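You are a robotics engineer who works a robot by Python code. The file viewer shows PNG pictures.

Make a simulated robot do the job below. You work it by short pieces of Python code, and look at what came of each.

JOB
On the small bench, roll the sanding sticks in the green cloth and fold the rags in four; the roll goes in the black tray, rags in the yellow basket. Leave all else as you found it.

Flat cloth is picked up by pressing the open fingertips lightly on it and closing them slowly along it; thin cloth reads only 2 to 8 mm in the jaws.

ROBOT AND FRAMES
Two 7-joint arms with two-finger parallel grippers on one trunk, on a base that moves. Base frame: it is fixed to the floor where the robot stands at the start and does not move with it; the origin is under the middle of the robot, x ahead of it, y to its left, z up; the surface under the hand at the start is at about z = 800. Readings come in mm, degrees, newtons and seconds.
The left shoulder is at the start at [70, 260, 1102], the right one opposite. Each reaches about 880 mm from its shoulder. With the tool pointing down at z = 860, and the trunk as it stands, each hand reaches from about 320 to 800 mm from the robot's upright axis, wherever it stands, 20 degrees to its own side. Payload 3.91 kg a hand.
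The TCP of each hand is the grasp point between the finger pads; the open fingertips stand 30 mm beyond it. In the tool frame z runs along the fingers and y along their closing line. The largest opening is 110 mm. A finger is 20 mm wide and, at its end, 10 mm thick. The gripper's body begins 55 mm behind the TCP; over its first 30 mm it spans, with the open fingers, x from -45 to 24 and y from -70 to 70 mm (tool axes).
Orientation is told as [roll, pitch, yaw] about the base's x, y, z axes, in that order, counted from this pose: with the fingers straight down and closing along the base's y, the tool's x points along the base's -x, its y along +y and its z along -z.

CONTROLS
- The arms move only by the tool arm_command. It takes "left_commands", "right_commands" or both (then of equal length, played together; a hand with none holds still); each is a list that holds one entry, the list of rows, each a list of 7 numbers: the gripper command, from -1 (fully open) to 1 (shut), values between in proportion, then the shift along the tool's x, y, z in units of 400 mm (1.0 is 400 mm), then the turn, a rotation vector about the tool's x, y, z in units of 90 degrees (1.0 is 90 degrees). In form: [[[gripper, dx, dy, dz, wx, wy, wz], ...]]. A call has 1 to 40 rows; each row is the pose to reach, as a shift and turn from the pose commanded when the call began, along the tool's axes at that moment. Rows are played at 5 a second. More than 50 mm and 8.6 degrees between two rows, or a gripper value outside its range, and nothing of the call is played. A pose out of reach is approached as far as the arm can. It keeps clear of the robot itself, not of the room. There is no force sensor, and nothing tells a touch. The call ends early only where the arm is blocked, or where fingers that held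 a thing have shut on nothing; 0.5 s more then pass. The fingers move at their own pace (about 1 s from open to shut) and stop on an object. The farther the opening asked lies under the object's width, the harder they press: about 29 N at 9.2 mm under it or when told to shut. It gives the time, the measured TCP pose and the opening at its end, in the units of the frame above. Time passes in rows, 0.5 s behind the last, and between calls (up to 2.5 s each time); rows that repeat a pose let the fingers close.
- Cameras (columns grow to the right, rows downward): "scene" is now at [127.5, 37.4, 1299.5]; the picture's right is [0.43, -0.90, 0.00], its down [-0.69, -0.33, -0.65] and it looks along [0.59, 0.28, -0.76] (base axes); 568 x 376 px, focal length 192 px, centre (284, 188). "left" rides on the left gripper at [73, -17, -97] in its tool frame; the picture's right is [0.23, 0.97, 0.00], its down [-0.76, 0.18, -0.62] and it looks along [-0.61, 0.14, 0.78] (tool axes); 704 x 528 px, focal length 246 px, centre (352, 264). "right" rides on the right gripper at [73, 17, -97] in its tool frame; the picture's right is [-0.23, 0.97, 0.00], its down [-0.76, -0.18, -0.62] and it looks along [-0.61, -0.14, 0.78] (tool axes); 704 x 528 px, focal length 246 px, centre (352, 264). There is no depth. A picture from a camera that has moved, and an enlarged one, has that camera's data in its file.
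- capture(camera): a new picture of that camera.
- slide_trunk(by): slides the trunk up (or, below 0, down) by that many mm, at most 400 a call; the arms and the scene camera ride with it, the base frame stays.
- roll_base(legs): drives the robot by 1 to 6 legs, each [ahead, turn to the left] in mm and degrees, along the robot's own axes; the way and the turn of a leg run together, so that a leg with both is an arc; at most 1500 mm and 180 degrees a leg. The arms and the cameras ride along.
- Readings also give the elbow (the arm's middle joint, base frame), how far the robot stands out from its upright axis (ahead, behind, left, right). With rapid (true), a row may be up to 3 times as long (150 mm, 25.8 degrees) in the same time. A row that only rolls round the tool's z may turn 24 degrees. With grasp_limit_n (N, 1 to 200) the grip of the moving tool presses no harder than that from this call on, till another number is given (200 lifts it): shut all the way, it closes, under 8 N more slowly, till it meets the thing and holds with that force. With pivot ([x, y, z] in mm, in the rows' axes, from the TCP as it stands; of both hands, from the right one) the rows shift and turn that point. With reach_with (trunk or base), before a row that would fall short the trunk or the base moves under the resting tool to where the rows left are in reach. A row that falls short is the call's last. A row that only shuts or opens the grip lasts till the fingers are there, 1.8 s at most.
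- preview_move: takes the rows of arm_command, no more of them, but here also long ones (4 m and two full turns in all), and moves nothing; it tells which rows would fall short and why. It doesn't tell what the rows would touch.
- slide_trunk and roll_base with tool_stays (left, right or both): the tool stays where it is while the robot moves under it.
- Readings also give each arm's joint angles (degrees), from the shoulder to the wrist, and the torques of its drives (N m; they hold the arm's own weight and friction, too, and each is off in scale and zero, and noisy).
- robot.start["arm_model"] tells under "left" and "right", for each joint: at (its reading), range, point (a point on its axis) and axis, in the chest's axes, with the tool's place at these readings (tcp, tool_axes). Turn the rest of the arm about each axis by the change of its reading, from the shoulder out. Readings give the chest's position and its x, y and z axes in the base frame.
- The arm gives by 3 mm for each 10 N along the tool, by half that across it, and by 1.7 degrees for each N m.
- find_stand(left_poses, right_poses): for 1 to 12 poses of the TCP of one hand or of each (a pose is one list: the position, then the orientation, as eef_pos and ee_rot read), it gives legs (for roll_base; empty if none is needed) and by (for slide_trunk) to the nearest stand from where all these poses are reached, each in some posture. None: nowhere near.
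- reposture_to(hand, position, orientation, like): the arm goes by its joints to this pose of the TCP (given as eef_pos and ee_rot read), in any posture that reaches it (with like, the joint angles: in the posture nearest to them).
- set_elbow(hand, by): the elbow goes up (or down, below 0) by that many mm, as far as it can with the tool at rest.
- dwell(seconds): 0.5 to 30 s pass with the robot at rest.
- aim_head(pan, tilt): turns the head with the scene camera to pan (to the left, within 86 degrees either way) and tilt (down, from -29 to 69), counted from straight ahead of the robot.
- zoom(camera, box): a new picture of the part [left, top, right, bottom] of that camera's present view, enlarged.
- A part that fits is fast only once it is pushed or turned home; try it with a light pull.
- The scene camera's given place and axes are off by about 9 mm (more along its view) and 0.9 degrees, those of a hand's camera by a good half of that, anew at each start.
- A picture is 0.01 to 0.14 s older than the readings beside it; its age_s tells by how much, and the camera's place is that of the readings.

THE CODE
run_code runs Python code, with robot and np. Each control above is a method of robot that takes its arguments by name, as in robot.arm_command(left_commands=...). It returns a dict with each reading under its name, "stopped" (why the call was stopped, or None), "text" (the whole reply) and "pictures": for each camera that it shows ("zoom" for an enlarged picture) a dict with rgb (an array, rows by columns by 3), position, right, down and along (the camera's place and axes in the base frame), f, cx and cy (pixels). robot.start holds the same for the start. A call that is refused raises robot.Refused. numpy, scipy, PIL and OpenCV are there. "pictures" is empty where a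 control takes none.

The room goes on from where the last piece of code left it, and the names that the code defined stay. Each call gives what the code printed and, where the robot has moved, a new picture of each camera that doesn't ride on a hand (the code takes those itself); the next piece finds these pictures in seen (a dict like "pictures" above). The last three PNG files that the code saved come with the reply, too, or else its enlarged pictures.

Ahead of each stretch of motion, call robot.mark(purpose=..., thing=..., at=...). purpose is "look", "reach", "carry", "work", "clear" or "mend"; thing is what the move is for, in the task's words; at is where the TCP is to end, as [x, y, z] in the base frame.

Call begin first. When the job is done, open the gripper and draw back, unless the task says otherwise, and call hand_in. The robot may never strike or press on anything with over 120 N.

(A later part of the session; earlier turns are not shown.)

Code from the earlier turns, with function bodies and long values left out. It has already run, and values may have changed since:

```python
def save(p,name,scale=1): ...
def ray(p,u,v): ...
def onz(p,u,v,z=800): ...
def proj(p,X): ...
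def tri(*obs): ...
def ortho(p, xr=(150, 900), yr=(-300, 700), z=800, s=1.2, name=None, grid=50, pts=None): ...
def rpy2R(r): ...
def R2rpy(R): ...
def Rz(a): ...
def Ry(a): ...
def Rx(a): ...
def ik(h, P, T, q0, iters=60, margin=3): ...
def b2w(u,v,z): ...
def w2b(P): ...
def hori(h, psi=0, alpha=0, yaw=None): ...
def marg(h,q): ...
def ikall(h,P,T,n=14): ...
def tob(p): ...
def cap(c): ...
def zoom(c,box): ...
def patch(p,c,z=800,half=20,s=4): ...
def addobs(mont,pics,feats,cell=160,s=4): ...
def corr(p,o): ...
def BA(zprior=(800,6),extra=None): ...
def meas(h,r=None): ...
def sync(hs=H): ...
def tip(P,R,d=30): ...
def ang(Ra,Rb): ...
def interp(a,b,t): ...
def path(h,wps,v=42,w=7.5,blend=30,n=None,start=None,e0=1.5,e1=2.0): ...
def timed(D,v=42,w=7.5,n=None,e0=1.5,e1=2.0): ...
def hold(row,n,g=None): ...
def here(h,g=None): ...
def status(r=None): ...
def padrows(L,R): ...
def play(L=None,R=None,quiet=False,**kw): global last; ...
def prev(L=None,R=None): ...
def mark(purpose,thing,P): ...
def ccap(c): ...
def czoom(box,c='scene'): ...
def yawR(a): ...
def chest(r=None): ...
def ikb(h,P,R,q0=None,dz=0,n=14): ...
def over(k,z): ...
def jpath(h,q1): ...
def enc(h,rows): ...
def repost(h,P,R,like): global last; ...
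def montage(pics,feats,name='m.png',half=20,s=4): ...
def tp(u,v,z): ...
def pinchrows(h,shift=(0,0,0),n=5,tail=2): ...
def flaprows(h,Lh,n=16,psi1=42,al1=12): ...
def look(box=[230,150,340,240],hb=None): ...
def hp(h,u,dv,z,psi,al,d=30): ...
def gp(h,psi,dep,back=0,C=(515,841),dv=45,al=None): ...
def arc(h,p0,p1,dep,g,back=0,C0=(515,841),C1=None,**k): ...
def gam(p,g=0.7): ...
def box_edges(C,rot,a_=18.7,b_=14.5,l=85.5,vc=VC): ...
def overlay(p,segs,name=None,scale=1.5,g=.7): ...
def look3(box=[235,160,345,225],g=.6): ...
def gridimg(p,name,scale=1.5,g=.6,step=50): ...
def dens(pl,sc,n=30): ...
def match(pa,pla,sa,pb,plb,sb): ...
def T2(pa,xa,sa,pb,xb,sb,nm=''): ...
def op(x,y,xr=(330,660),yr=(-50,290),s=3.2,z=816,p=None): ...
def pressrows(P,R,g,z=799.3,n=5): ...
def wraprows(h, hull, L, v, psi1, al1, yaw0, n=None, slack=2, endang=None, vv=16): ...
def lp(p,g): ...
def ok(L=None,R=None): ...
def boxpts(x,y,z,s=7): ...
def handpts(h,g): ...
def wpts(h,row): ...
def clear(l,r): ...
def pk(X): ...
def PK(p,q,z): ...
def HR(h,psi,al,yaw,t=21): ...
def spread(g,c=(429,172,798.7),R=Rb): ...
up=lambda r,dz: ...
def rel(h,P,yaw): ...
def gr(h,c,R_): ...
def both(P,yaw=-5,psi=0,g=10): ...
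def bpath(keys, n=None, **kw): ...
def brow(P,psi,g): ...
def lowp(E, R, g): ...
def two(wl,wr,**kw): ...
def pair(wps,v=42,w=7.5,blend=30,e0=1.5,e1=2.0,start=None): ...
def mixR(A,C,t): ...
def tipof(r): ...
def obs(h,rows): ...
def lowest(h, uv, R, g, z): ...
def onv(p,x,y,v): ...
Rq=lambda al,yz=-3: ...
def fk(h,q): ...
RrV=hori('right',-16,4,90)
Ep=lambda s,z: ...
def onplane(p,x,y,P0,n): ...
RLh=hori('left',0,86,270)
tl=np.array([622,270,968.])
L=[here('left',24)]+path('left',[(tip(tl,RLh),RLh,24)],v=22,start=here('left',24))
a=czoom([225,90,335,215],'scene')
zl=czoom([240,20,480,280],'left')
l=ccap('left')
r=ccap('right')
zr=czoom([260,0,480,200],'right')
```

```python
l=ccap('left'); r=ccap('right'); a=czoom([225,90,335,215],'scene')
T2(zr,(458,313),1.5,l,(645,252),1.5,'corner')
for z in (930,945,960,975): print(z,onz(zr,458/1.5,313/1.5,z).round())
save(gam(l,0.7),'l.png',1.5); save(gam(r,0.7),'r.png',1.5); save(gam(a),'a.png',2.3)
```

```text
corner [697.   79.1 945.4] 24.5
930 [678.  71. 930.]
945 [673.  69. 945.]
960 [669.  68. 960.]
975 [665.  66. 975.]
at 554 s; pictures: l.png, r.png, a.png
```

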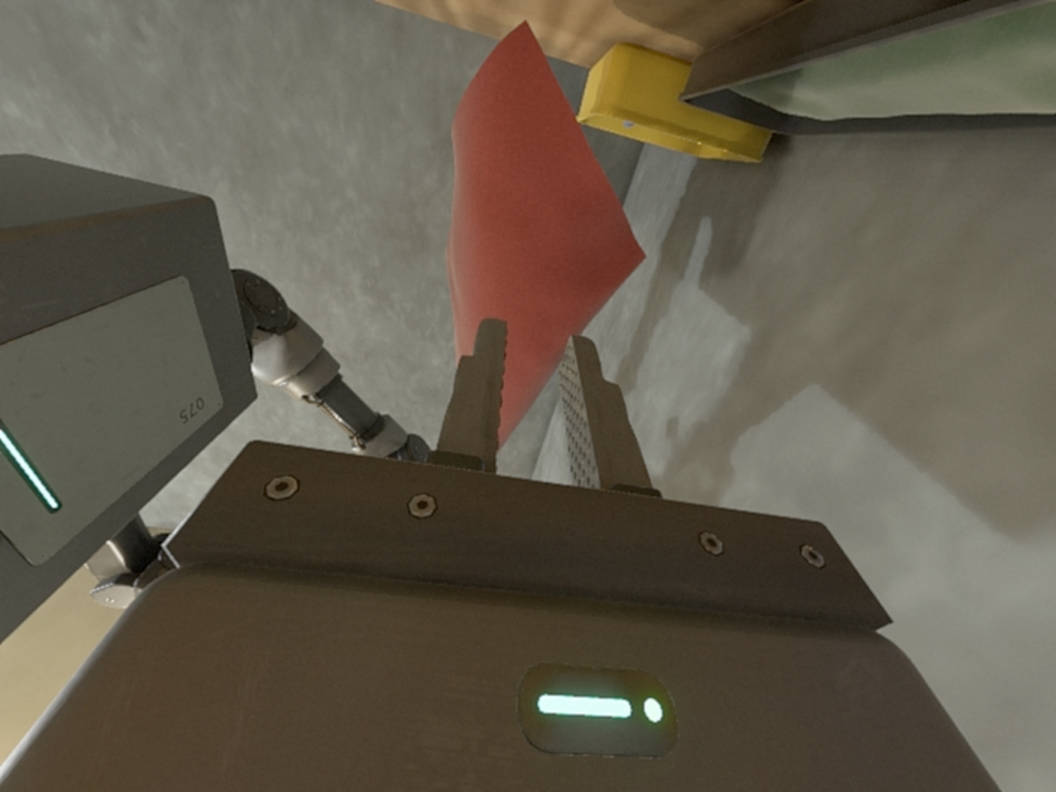

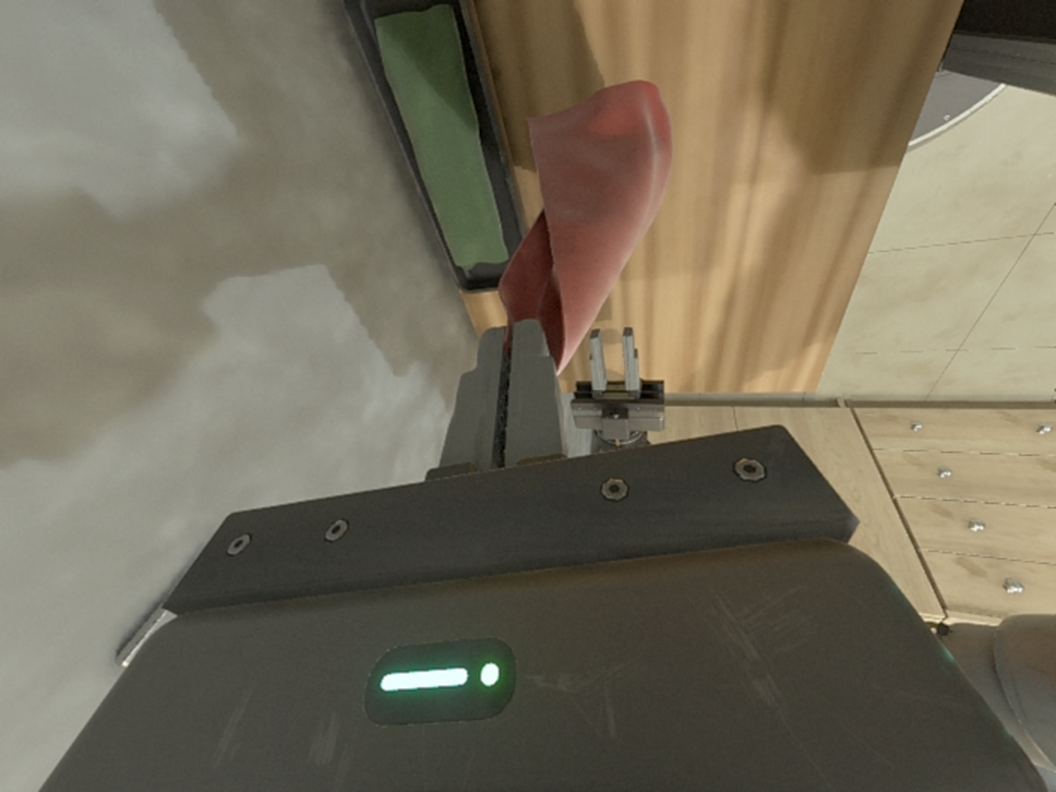

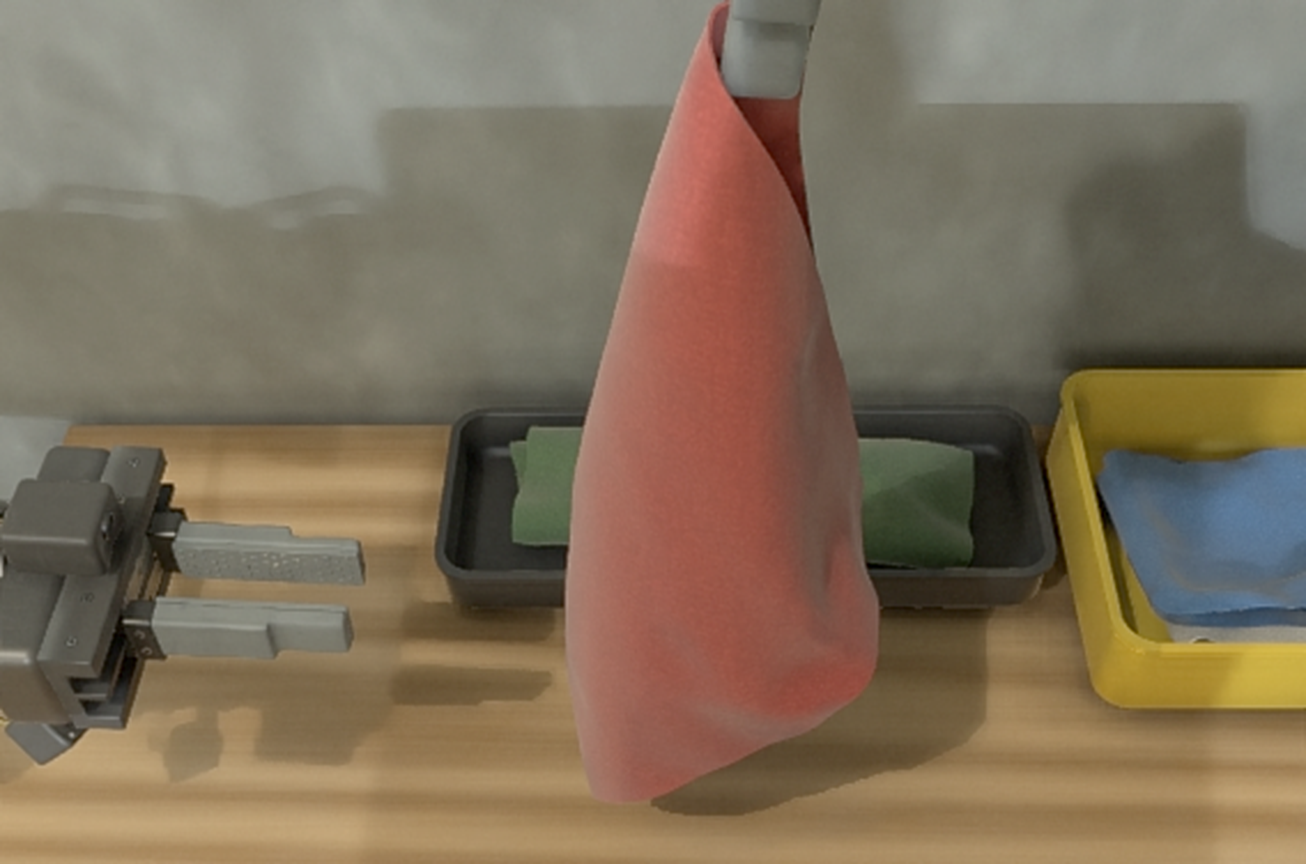

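```python
def bg(R):
    g=R.T@np.array([0,0,-1.]);return round(np.degrees(np.arctan2(-g[0],g[2]))),round(np.degrees(np.arcsin(g[1])))
print(bg(RrV))
print([(j['range']) for j in robot.start['arm_model']['right']['joints']] if 'joints' in robot.start['arm_model']['right'] else robot.start['arm_model']['right'].keys())
RA=Rz(10)@hori('right',-42,0,165); RB=Rz(25)@hori('right',-42,-32,180)
print(bg(RA),bg(RB),RB[:,2].round(2))
R=path('right',[(tip((645,105,1195),RA),RA,None),(tip((655,100,1195),RB),RB,None)],w=7.5,blend=30,e1=3)
ok(None,R); print(obs('right',R),min(clear(here('left'),y) for y in R))
```

```text
(-4, 16)
dict_keys(['at', 'range', 'point', 'axis', 'slides', 'tcp', 'tool_axes'])
(41, 10) (47, -23) [ 0.74 -0.24 -0.63]
18 rows: every row is in reach
{'tray': 364.5, 'bench': 384.1, 'wall': 223.3, 'rwall': 679.3, 'bk_front': 368.1, 'bk_back': 430.5, 'bk_left': 368.1, 'bk_right': 487.2} 245.52987407751115
at 554 s; pictures: scene
```

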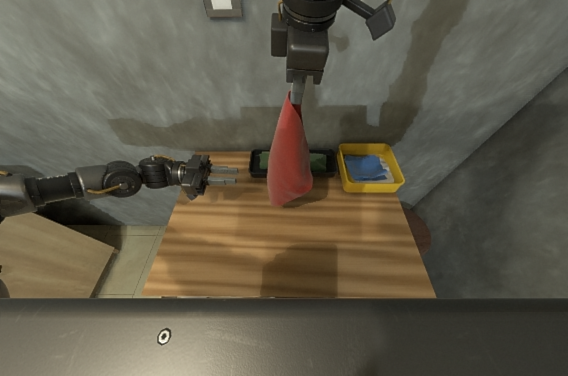

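```python
RB=Rz(38)@hori('right',-36,-42,180); print(bg(RB),RB[:,2].round(2))
R=path('right',[(tip((648,105,1195),RA),RA,None),(tip((665,100,1200),RB),RB,None)],w=7.8,blend=30,e1=3)
ok(None,R)
mark('work','red rag',R[-1][0])
play(None,R)
```

```text
(44, -33) [ 0.76 -0.26 -0.6 ]
19 rows: every row is in reach
NOTE ["right joints allow a turn about the tool's z of: [160.0, -180.0]"]
left tip [621.9 270.2 967.9] dev [-0.1  0.2 -0.1] 0.1 gap 23.8 q [70, 58, -104, 108, 4, 40, 61] elb [ 436.  699. 1120.]
right tip [ 665.4   98.6 1199.8] dev [ 0.4 -1.4 -0.1] 0.3 gap 1.9 q [153, -13, -114, 116, -74, 8, 6] elb [ 413.  -13. 1519.]
t 557.7 stopped None chest z 1202.8
at 558 s; pictures: scene
```

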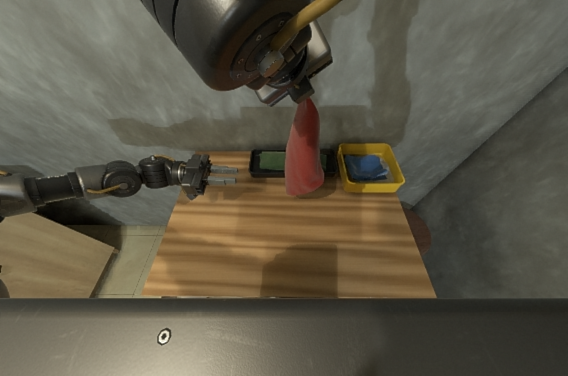

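```python
l=ccap('left'); r=ccap('right'); a=czoom([225,90,335,215],'scene')
save(gam(l,0.7),'l.png',1.5); save(gam(r,0.7),'r.png',1.5); save(gam(a),'a.png',2.3)
```

```text
at 559 s; pictures: l.png, r.png, a.png
```

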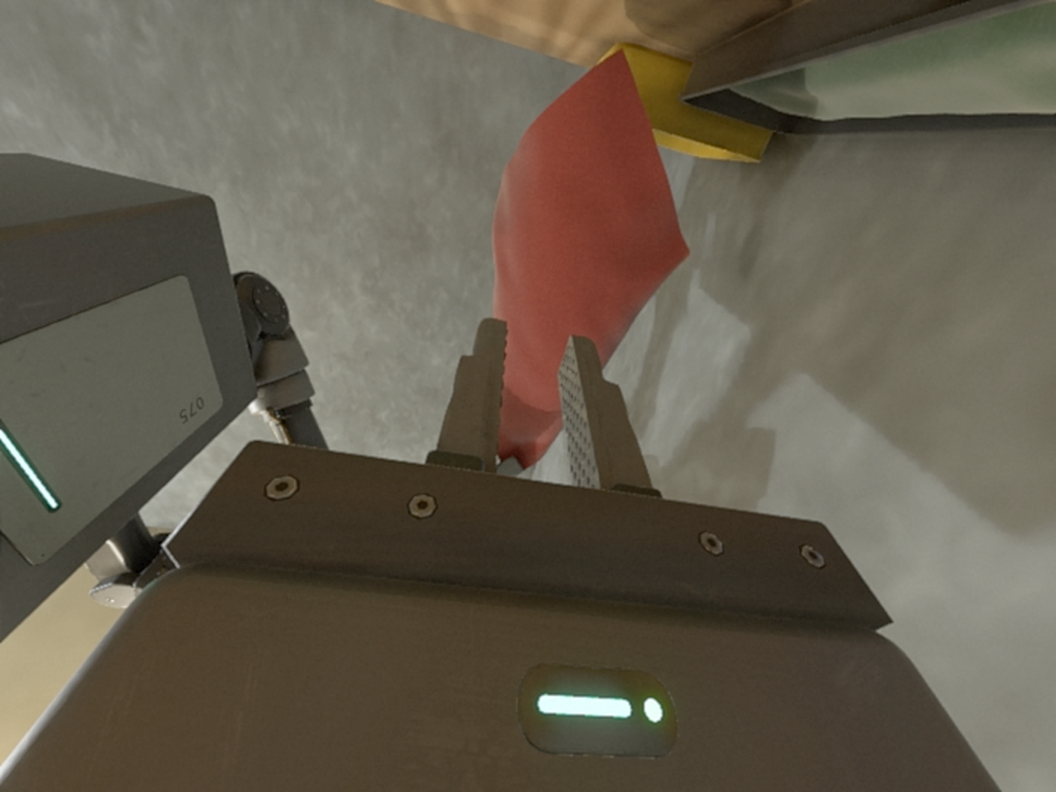

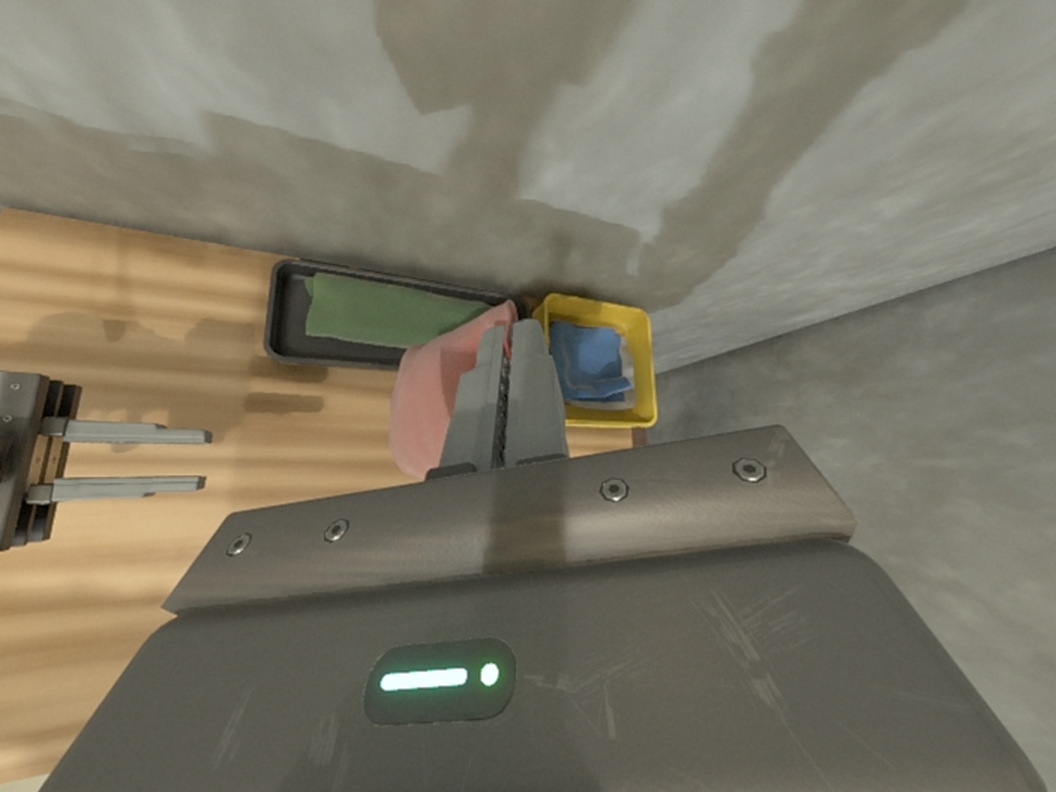

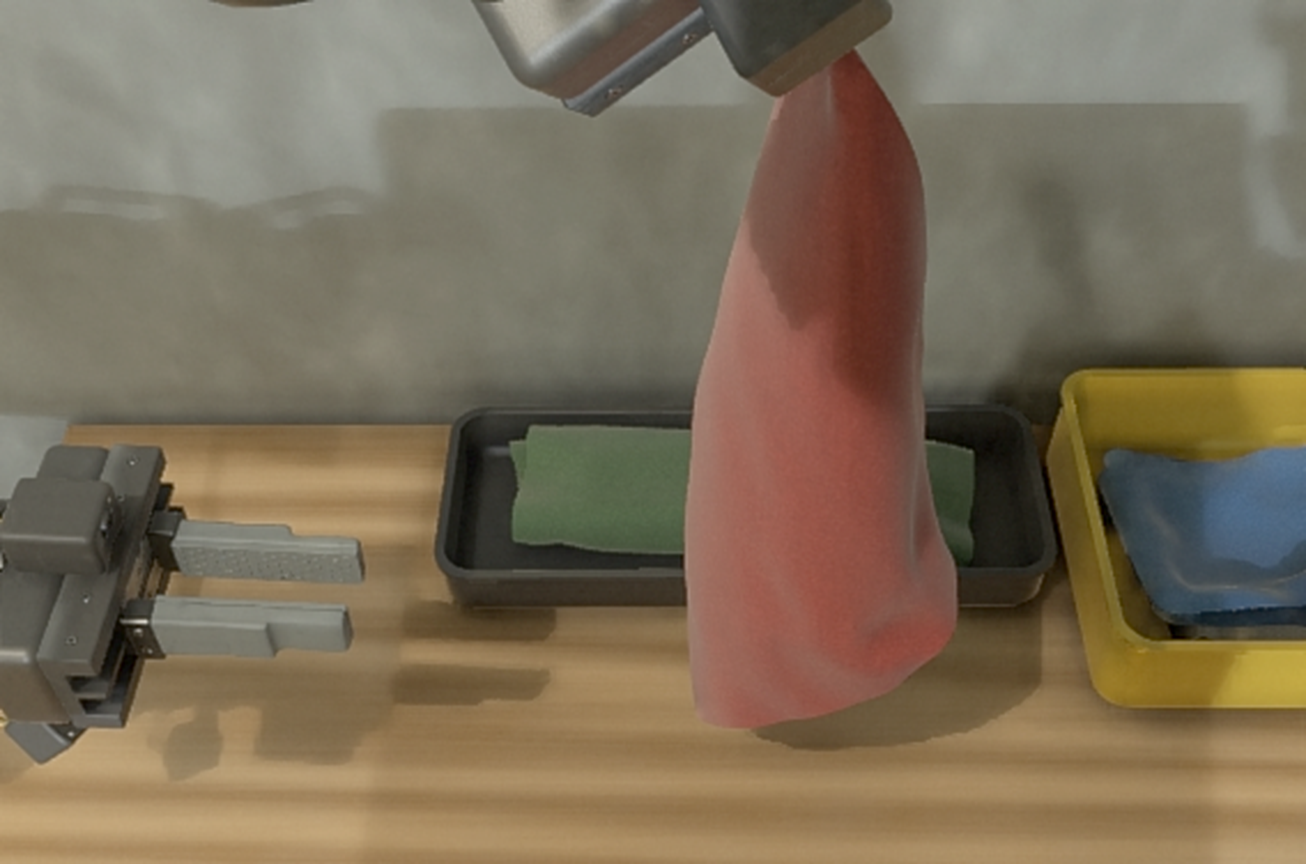

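```python
zl=czoom([290,10,500,320],'left'); zr=czoom([240,180,400,330],'right'); a=czoom([235,90,345,215],'scene')
save(gam(zl,0.6),'zl.png',1.6); save(gam(zr,0.7),'zr.png',1.4); save(gam(a),'a.png',2)
print(robot.start['arm_model']['right']['range'])
```

```text
[[-66.0, 170.0], [-23.0, 147.0], [-147.0, 147.0], [2.0, 144.0], [-84.0, 84.0], [-115.0, 115.0], [-172.0, 172.0]]
at 559 s; pictures: zl.png, zr.png, a.png
```

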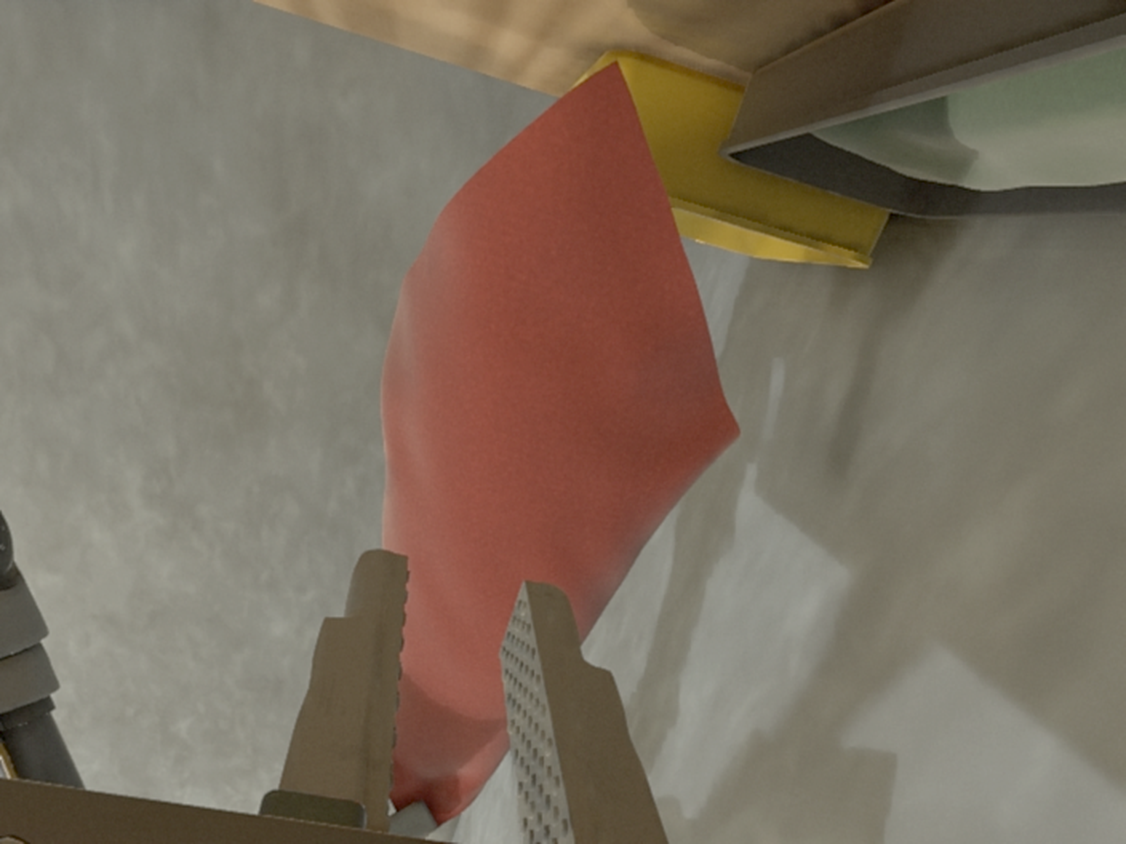

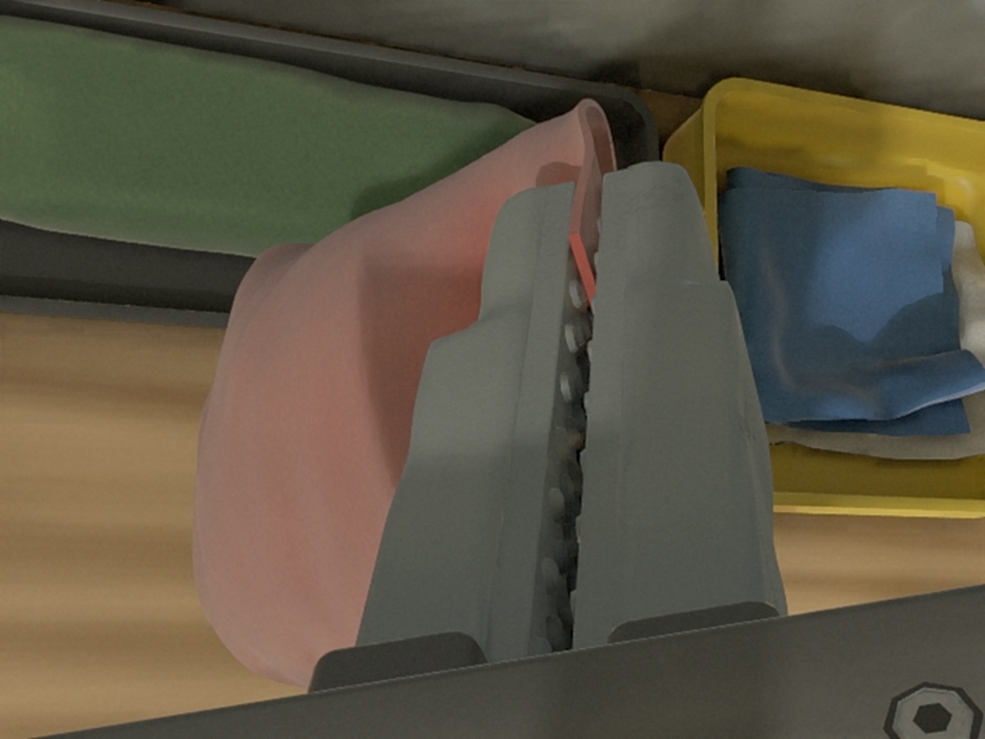

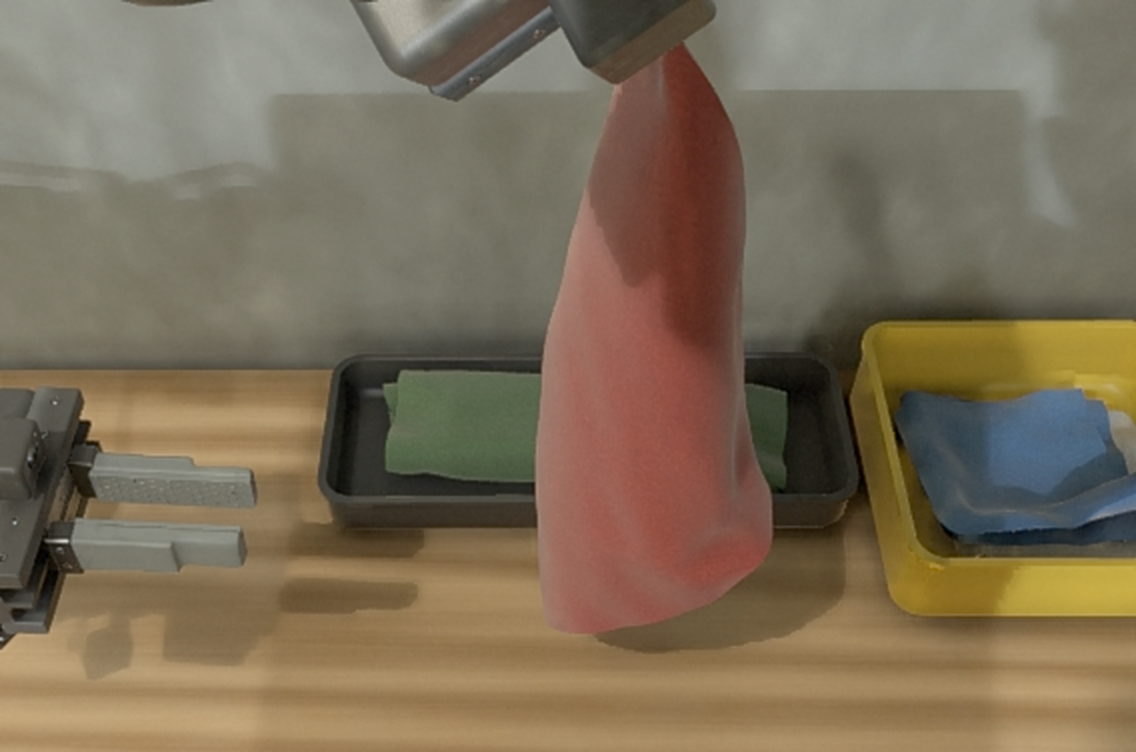

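```python
RC=Rz(115)@RB; print(bg(RC),RC[:,2].round(2))
wr=[(tip((690,100,1210),Rz(40)@RB),Rz(40)@RB,None),(tip((670,105,1205),Rz(80)@RB),Rz(80)@RB,None),(tip((630,110,1200),RC),RC,None)]
R=path('right',wr,w=7.5,blend=40,e1=4)
ok(None,R)
mark('work','red rag',R[-1][0])
play(None,R)
```

```text
(44, -33) [-0.09  0.79 -0.6 ]
19 rows: every row is in reach
NOTE ["right joints allow a turn about the tool's z of: [300.0, -50.0]"]
left tip [621.9 269.9 967.9] dev [-0.1 -0.1 -0.1] 0.1 gap 23.8 q [70, 58, -104, 108, 4, 40, 61] elb [ 436.  699. 1119.]
right tip [ 630.5  108.6 1199.4] dev [ 0.5 -1.5 -0.7] 0.4 gap 1.9 q [123, 38, -106, 113, -24, 33, -123] elb [ 509. -337. 1368.]
t 562.8 stopped None chest z 1202.2
at 563 s; pictures: scene
```

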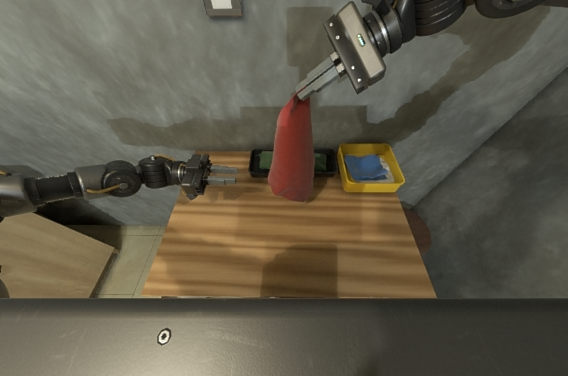

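```python
l=ccap('left'); r=ccap('right'); a=czoom([225,90,335,215],'scene')
save(gam(l,0.7),'l.png',1.5); save(gam(r,0.7),'r.png',1.5); save(gam(a),'a.png',2.3)
```

```text
at 563 s; pictures: l.png, r.png, a.png
```

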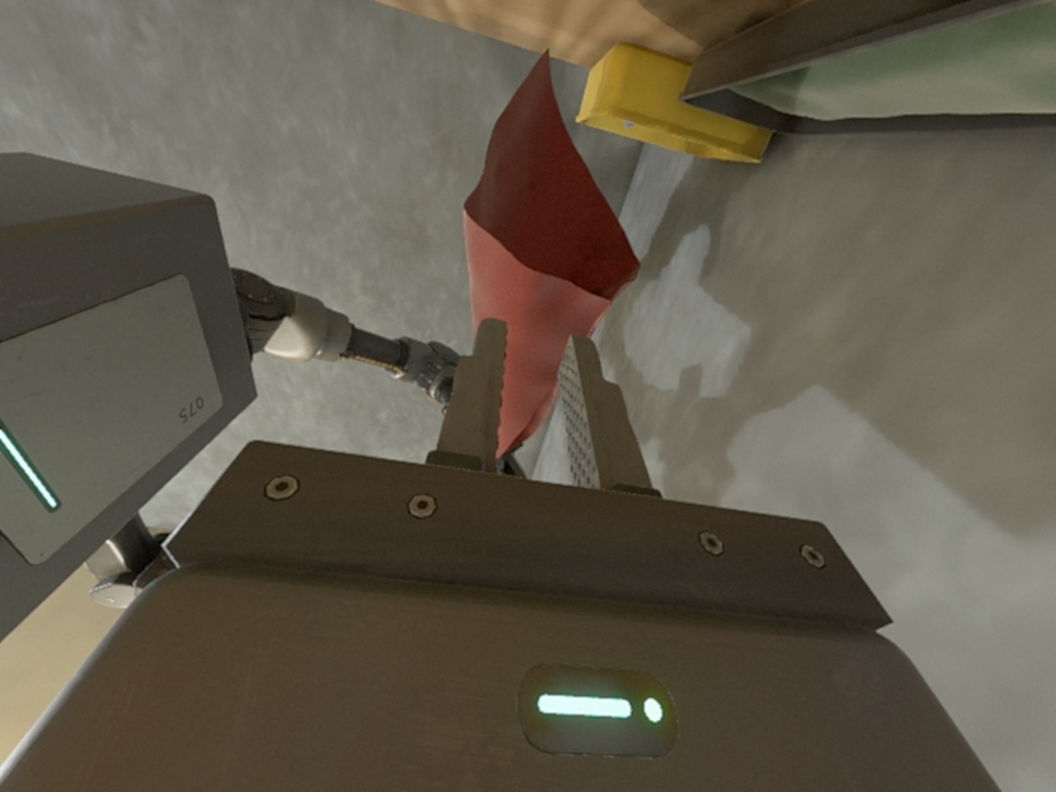

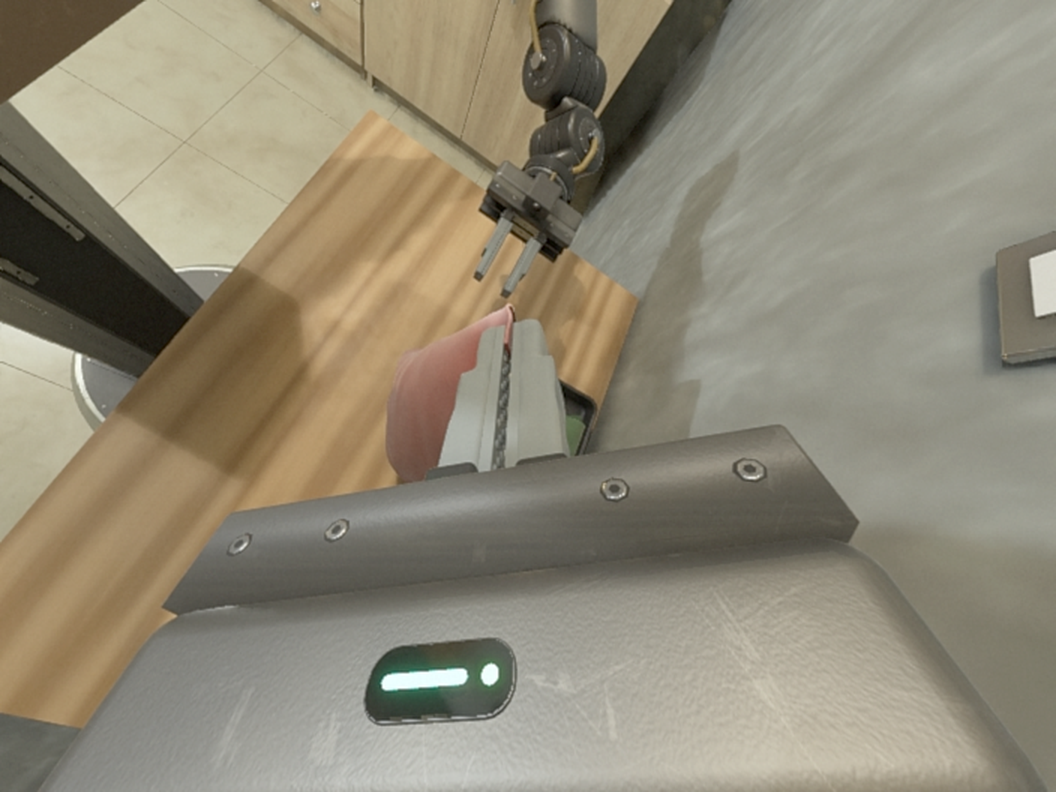

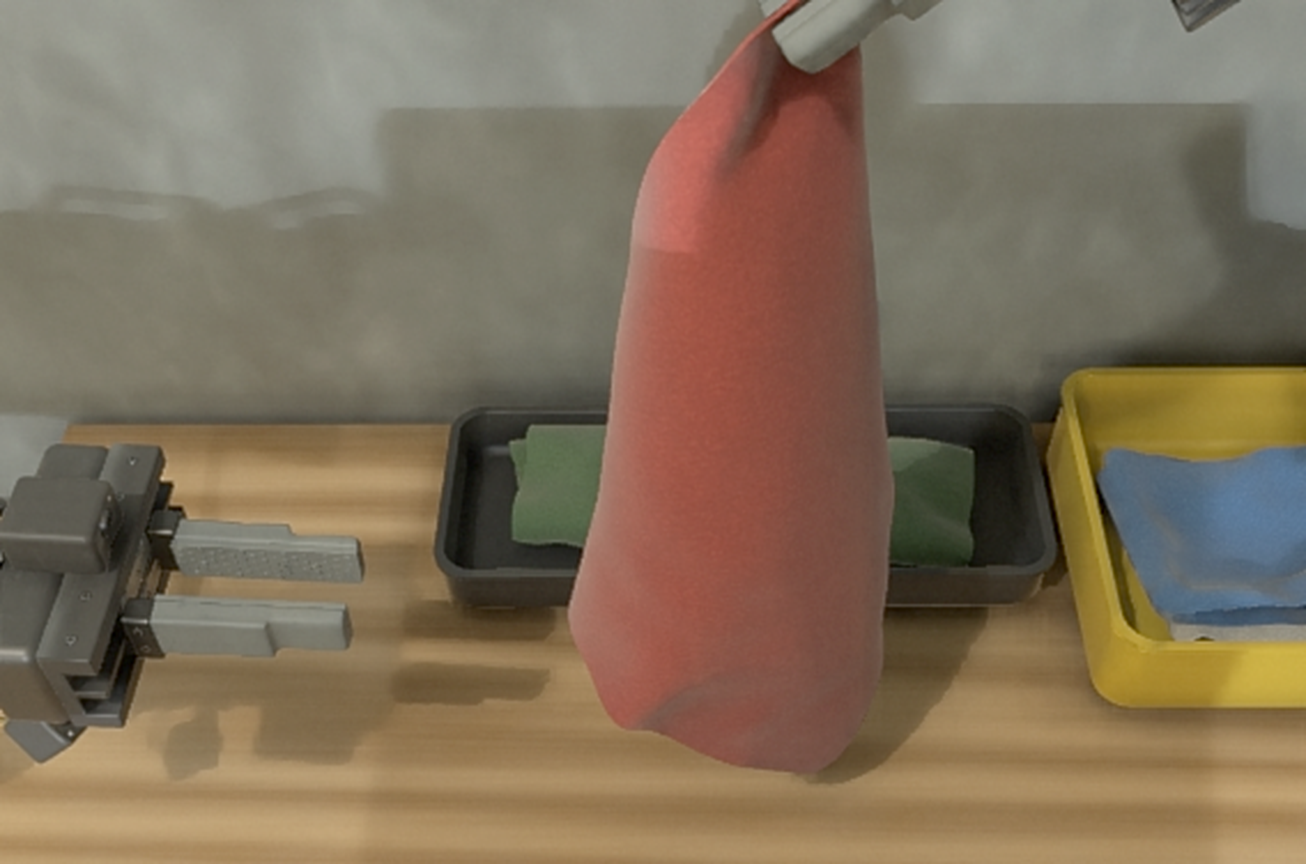

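```python
zl=czoom([295,110,455,260],'left'); zl2=czoom([370,150,440,230],'left')
save(gam(zl,0.55),'zl.png',1.7); save(gam(zl2,0.55),'zl2.png',1.5)
```

```text
at 563 s; pictures: zl.png, zl2.png
```

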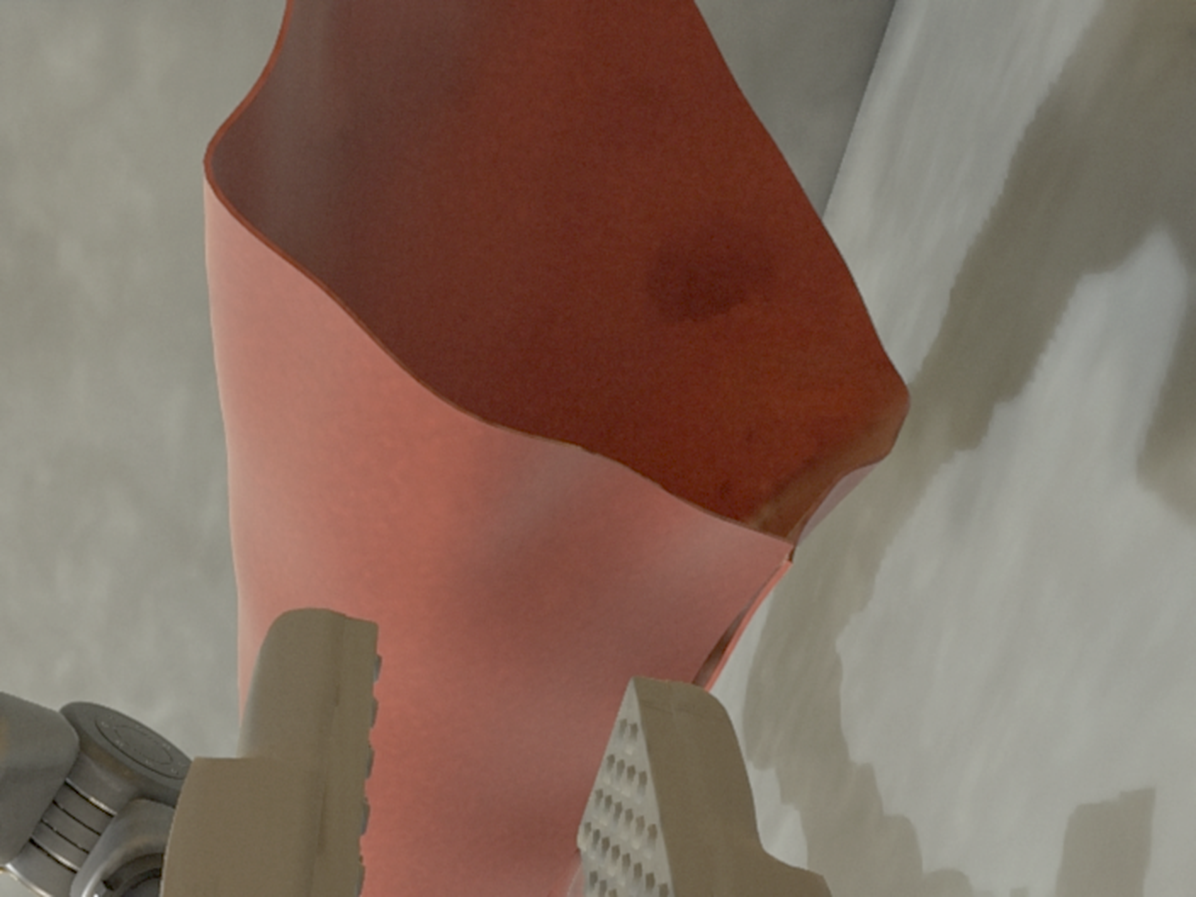

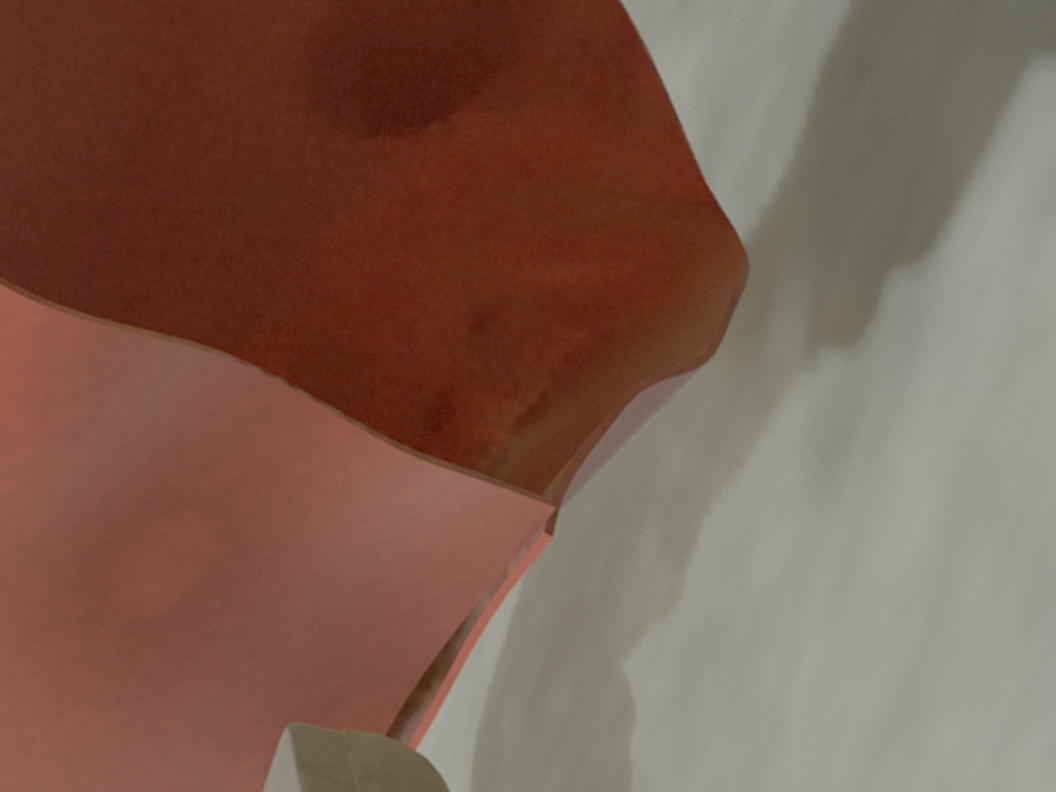

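```python
def Rbg(beta,gamma,az):
    # tool axes with gravity at (beta,gamma) in the tool; az: azimuth that the upper (gamma<0) face looks to
    b,g=np.radians([beta,gamma]); gt=np.array([-np.sin(b)*np.cos(g),np.sin(g),np.cos(b)*np.cos(g)])
    w=np.array([-np.cos(b),0,-np.sin(b)])  # S side -> P side, level
    d=np.array([np.cos(np.radians(az-90)),np.sin(np.radians(az-90)),0]); G=np.array([0,0,-1.])
    return np.c_[d,G,np.cross(d,G)]@np.c_[w,gt,np.cross(w,gt)].T
for az in (25,35,45): print(az,round(ang(Rbg(44,-33,az),RC),1))
RD=Rbg(48,-62,78); print(bg(RD),RD[:,2].round(2),ang(RD,RC))
R=path('right',[(tip((612,95,1205),RD),RD,None)],w=6,e1=3)
ok(None,R); print(obs('right',R))
```

```text
25 10.3
35 0.5
45 9.7
(48, -62) [-0.6   0.73 -0.31] 53.83884226214528
12 rows: every row is in reach
{'tray': 335.0, 'bench': 360.5, 'wall': 40.3, 'rwall': 476.4, 'bk_front': 312.8, 'bk_back': 358.9, 'bk_left': 312.8, 'bk_right': 397.2}
at 563 s; pictures: scene
```

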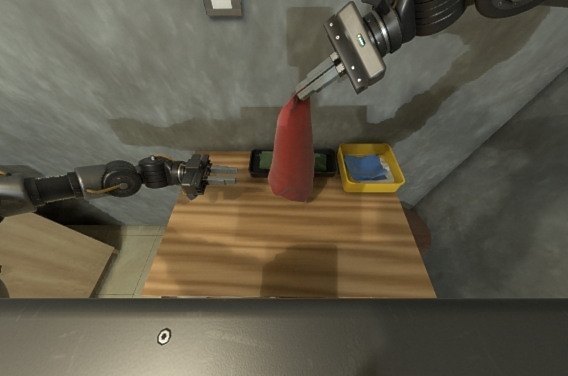

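```python
R=path('right',[(tip((578,100,1205),RD),RD,None)],w=6,e1=3)
ok(None,R); print(obs('right',R))
mark('work','red rag',R[-1][0])
play(None,R)
```

```text
12 rows: every row is in reach
{'tray': 343.1, 'bench': 360.5, 'wall': 74.3, 'rwall': 478.6, 'bk_front': 315.6, 'bk_back': 375.7, 'bk_left': 315.6, 'bk_right': 399.7}
NOTE ["right joints allow a turn about the tool's z of: [360.0, -30.0]"]
left tip [621.9 270.1 967.9] dev [-0.1  0.1 -0.1] 0.1 gap 23.8 q [70, 58, -104, 108, 4, 40, 61] elb [ 436.  699. 1119.]
right tip [ 579.    98.5 1204.7] dev [ 0.9 -1.6 -0.4] 0.4 gap 1.9 q [110, 36, -106, 102, -4, 65, -161] elb [ 547. -326. 1305.]
t 565.6 stopped None chest z 1202.3
at 566 s; pictures: scene
```

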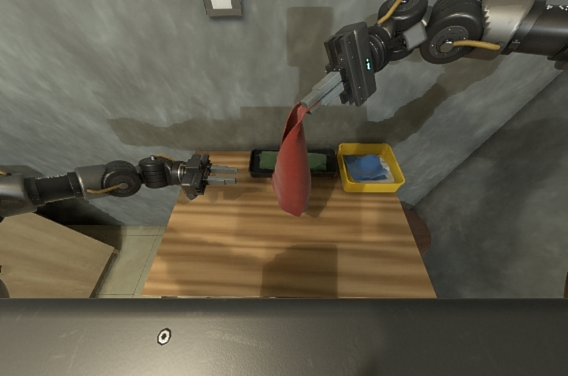

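```python
l=ccap('left'); r=ccap('right'); a=czoom([220,100,340,235],'scene')
save(gam(l,0.7),'l.png',1.5); save(gam(r,0.7),'r.png',1.5); save(gam(a),'a.png',2.3)
```

```text
at 567 s; pictures: l.png, r.png, a.png
```

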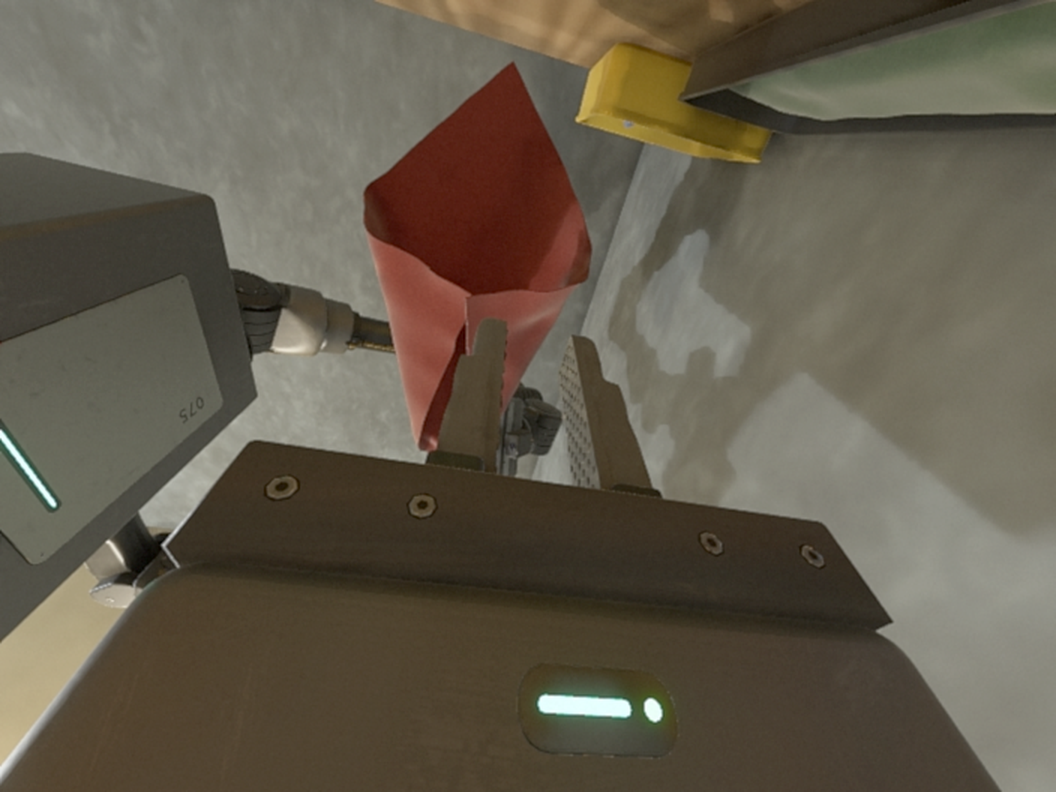

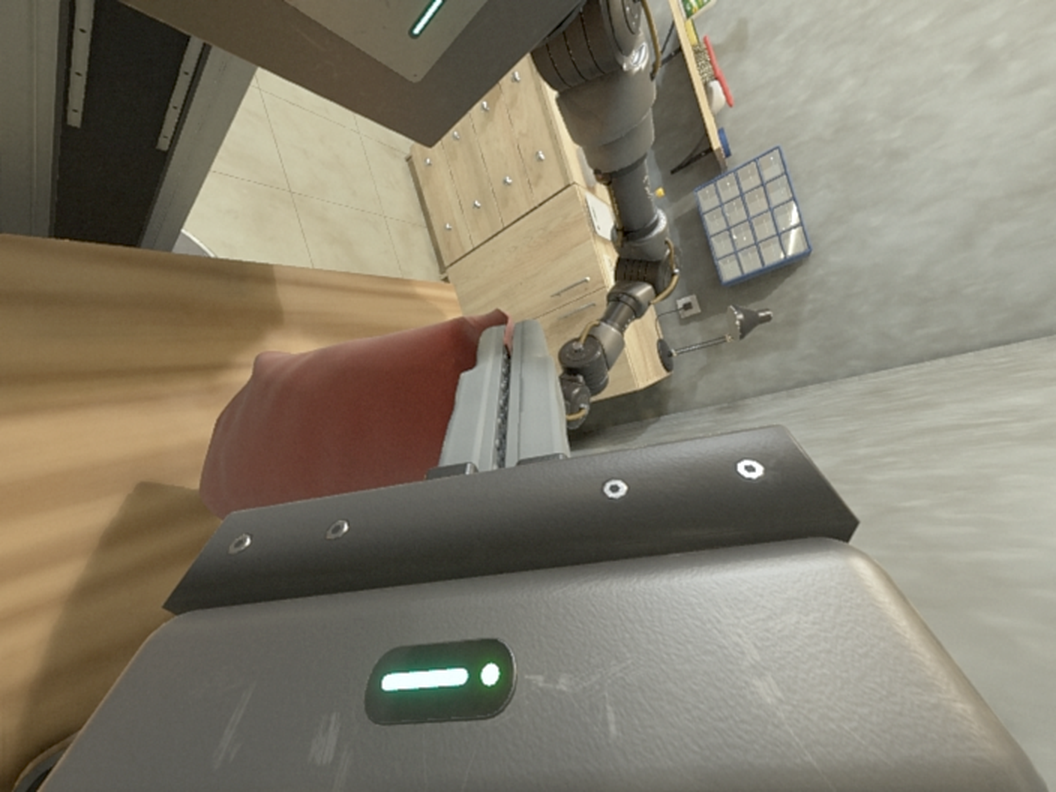

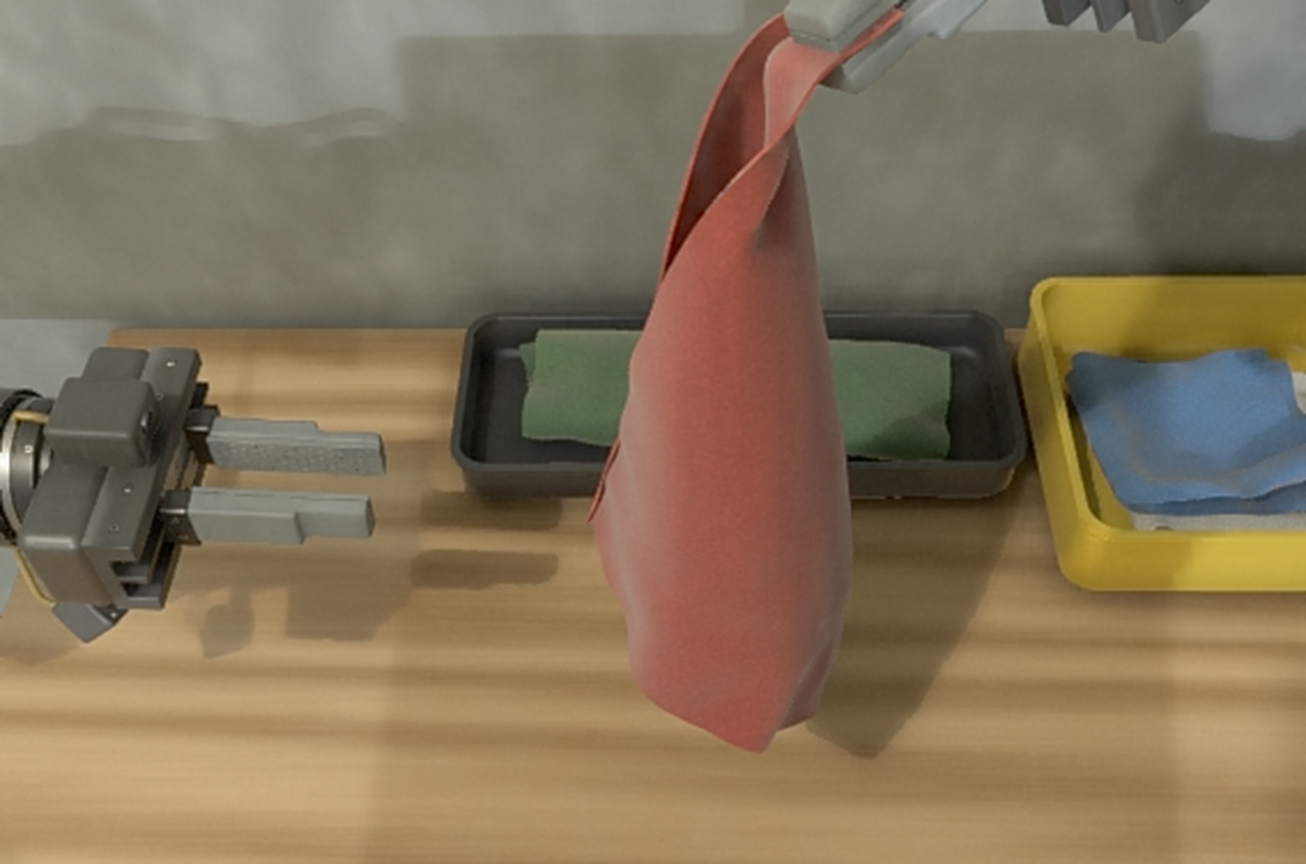

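```python
zl=czoom([240,120,400,300],'left'); zl2=czoom([280,170,350,250],'left'); a=czoom([250,145,300,200],'scene')
save(gam(zl,0.55),'zl.png',1.6); save(gam(zl2,0.55),'zl2.png',1.5); save(gam(a),'a.png',2)
```

```text
at 567 s; pictures: zl.png, zl2.png, a.png
```

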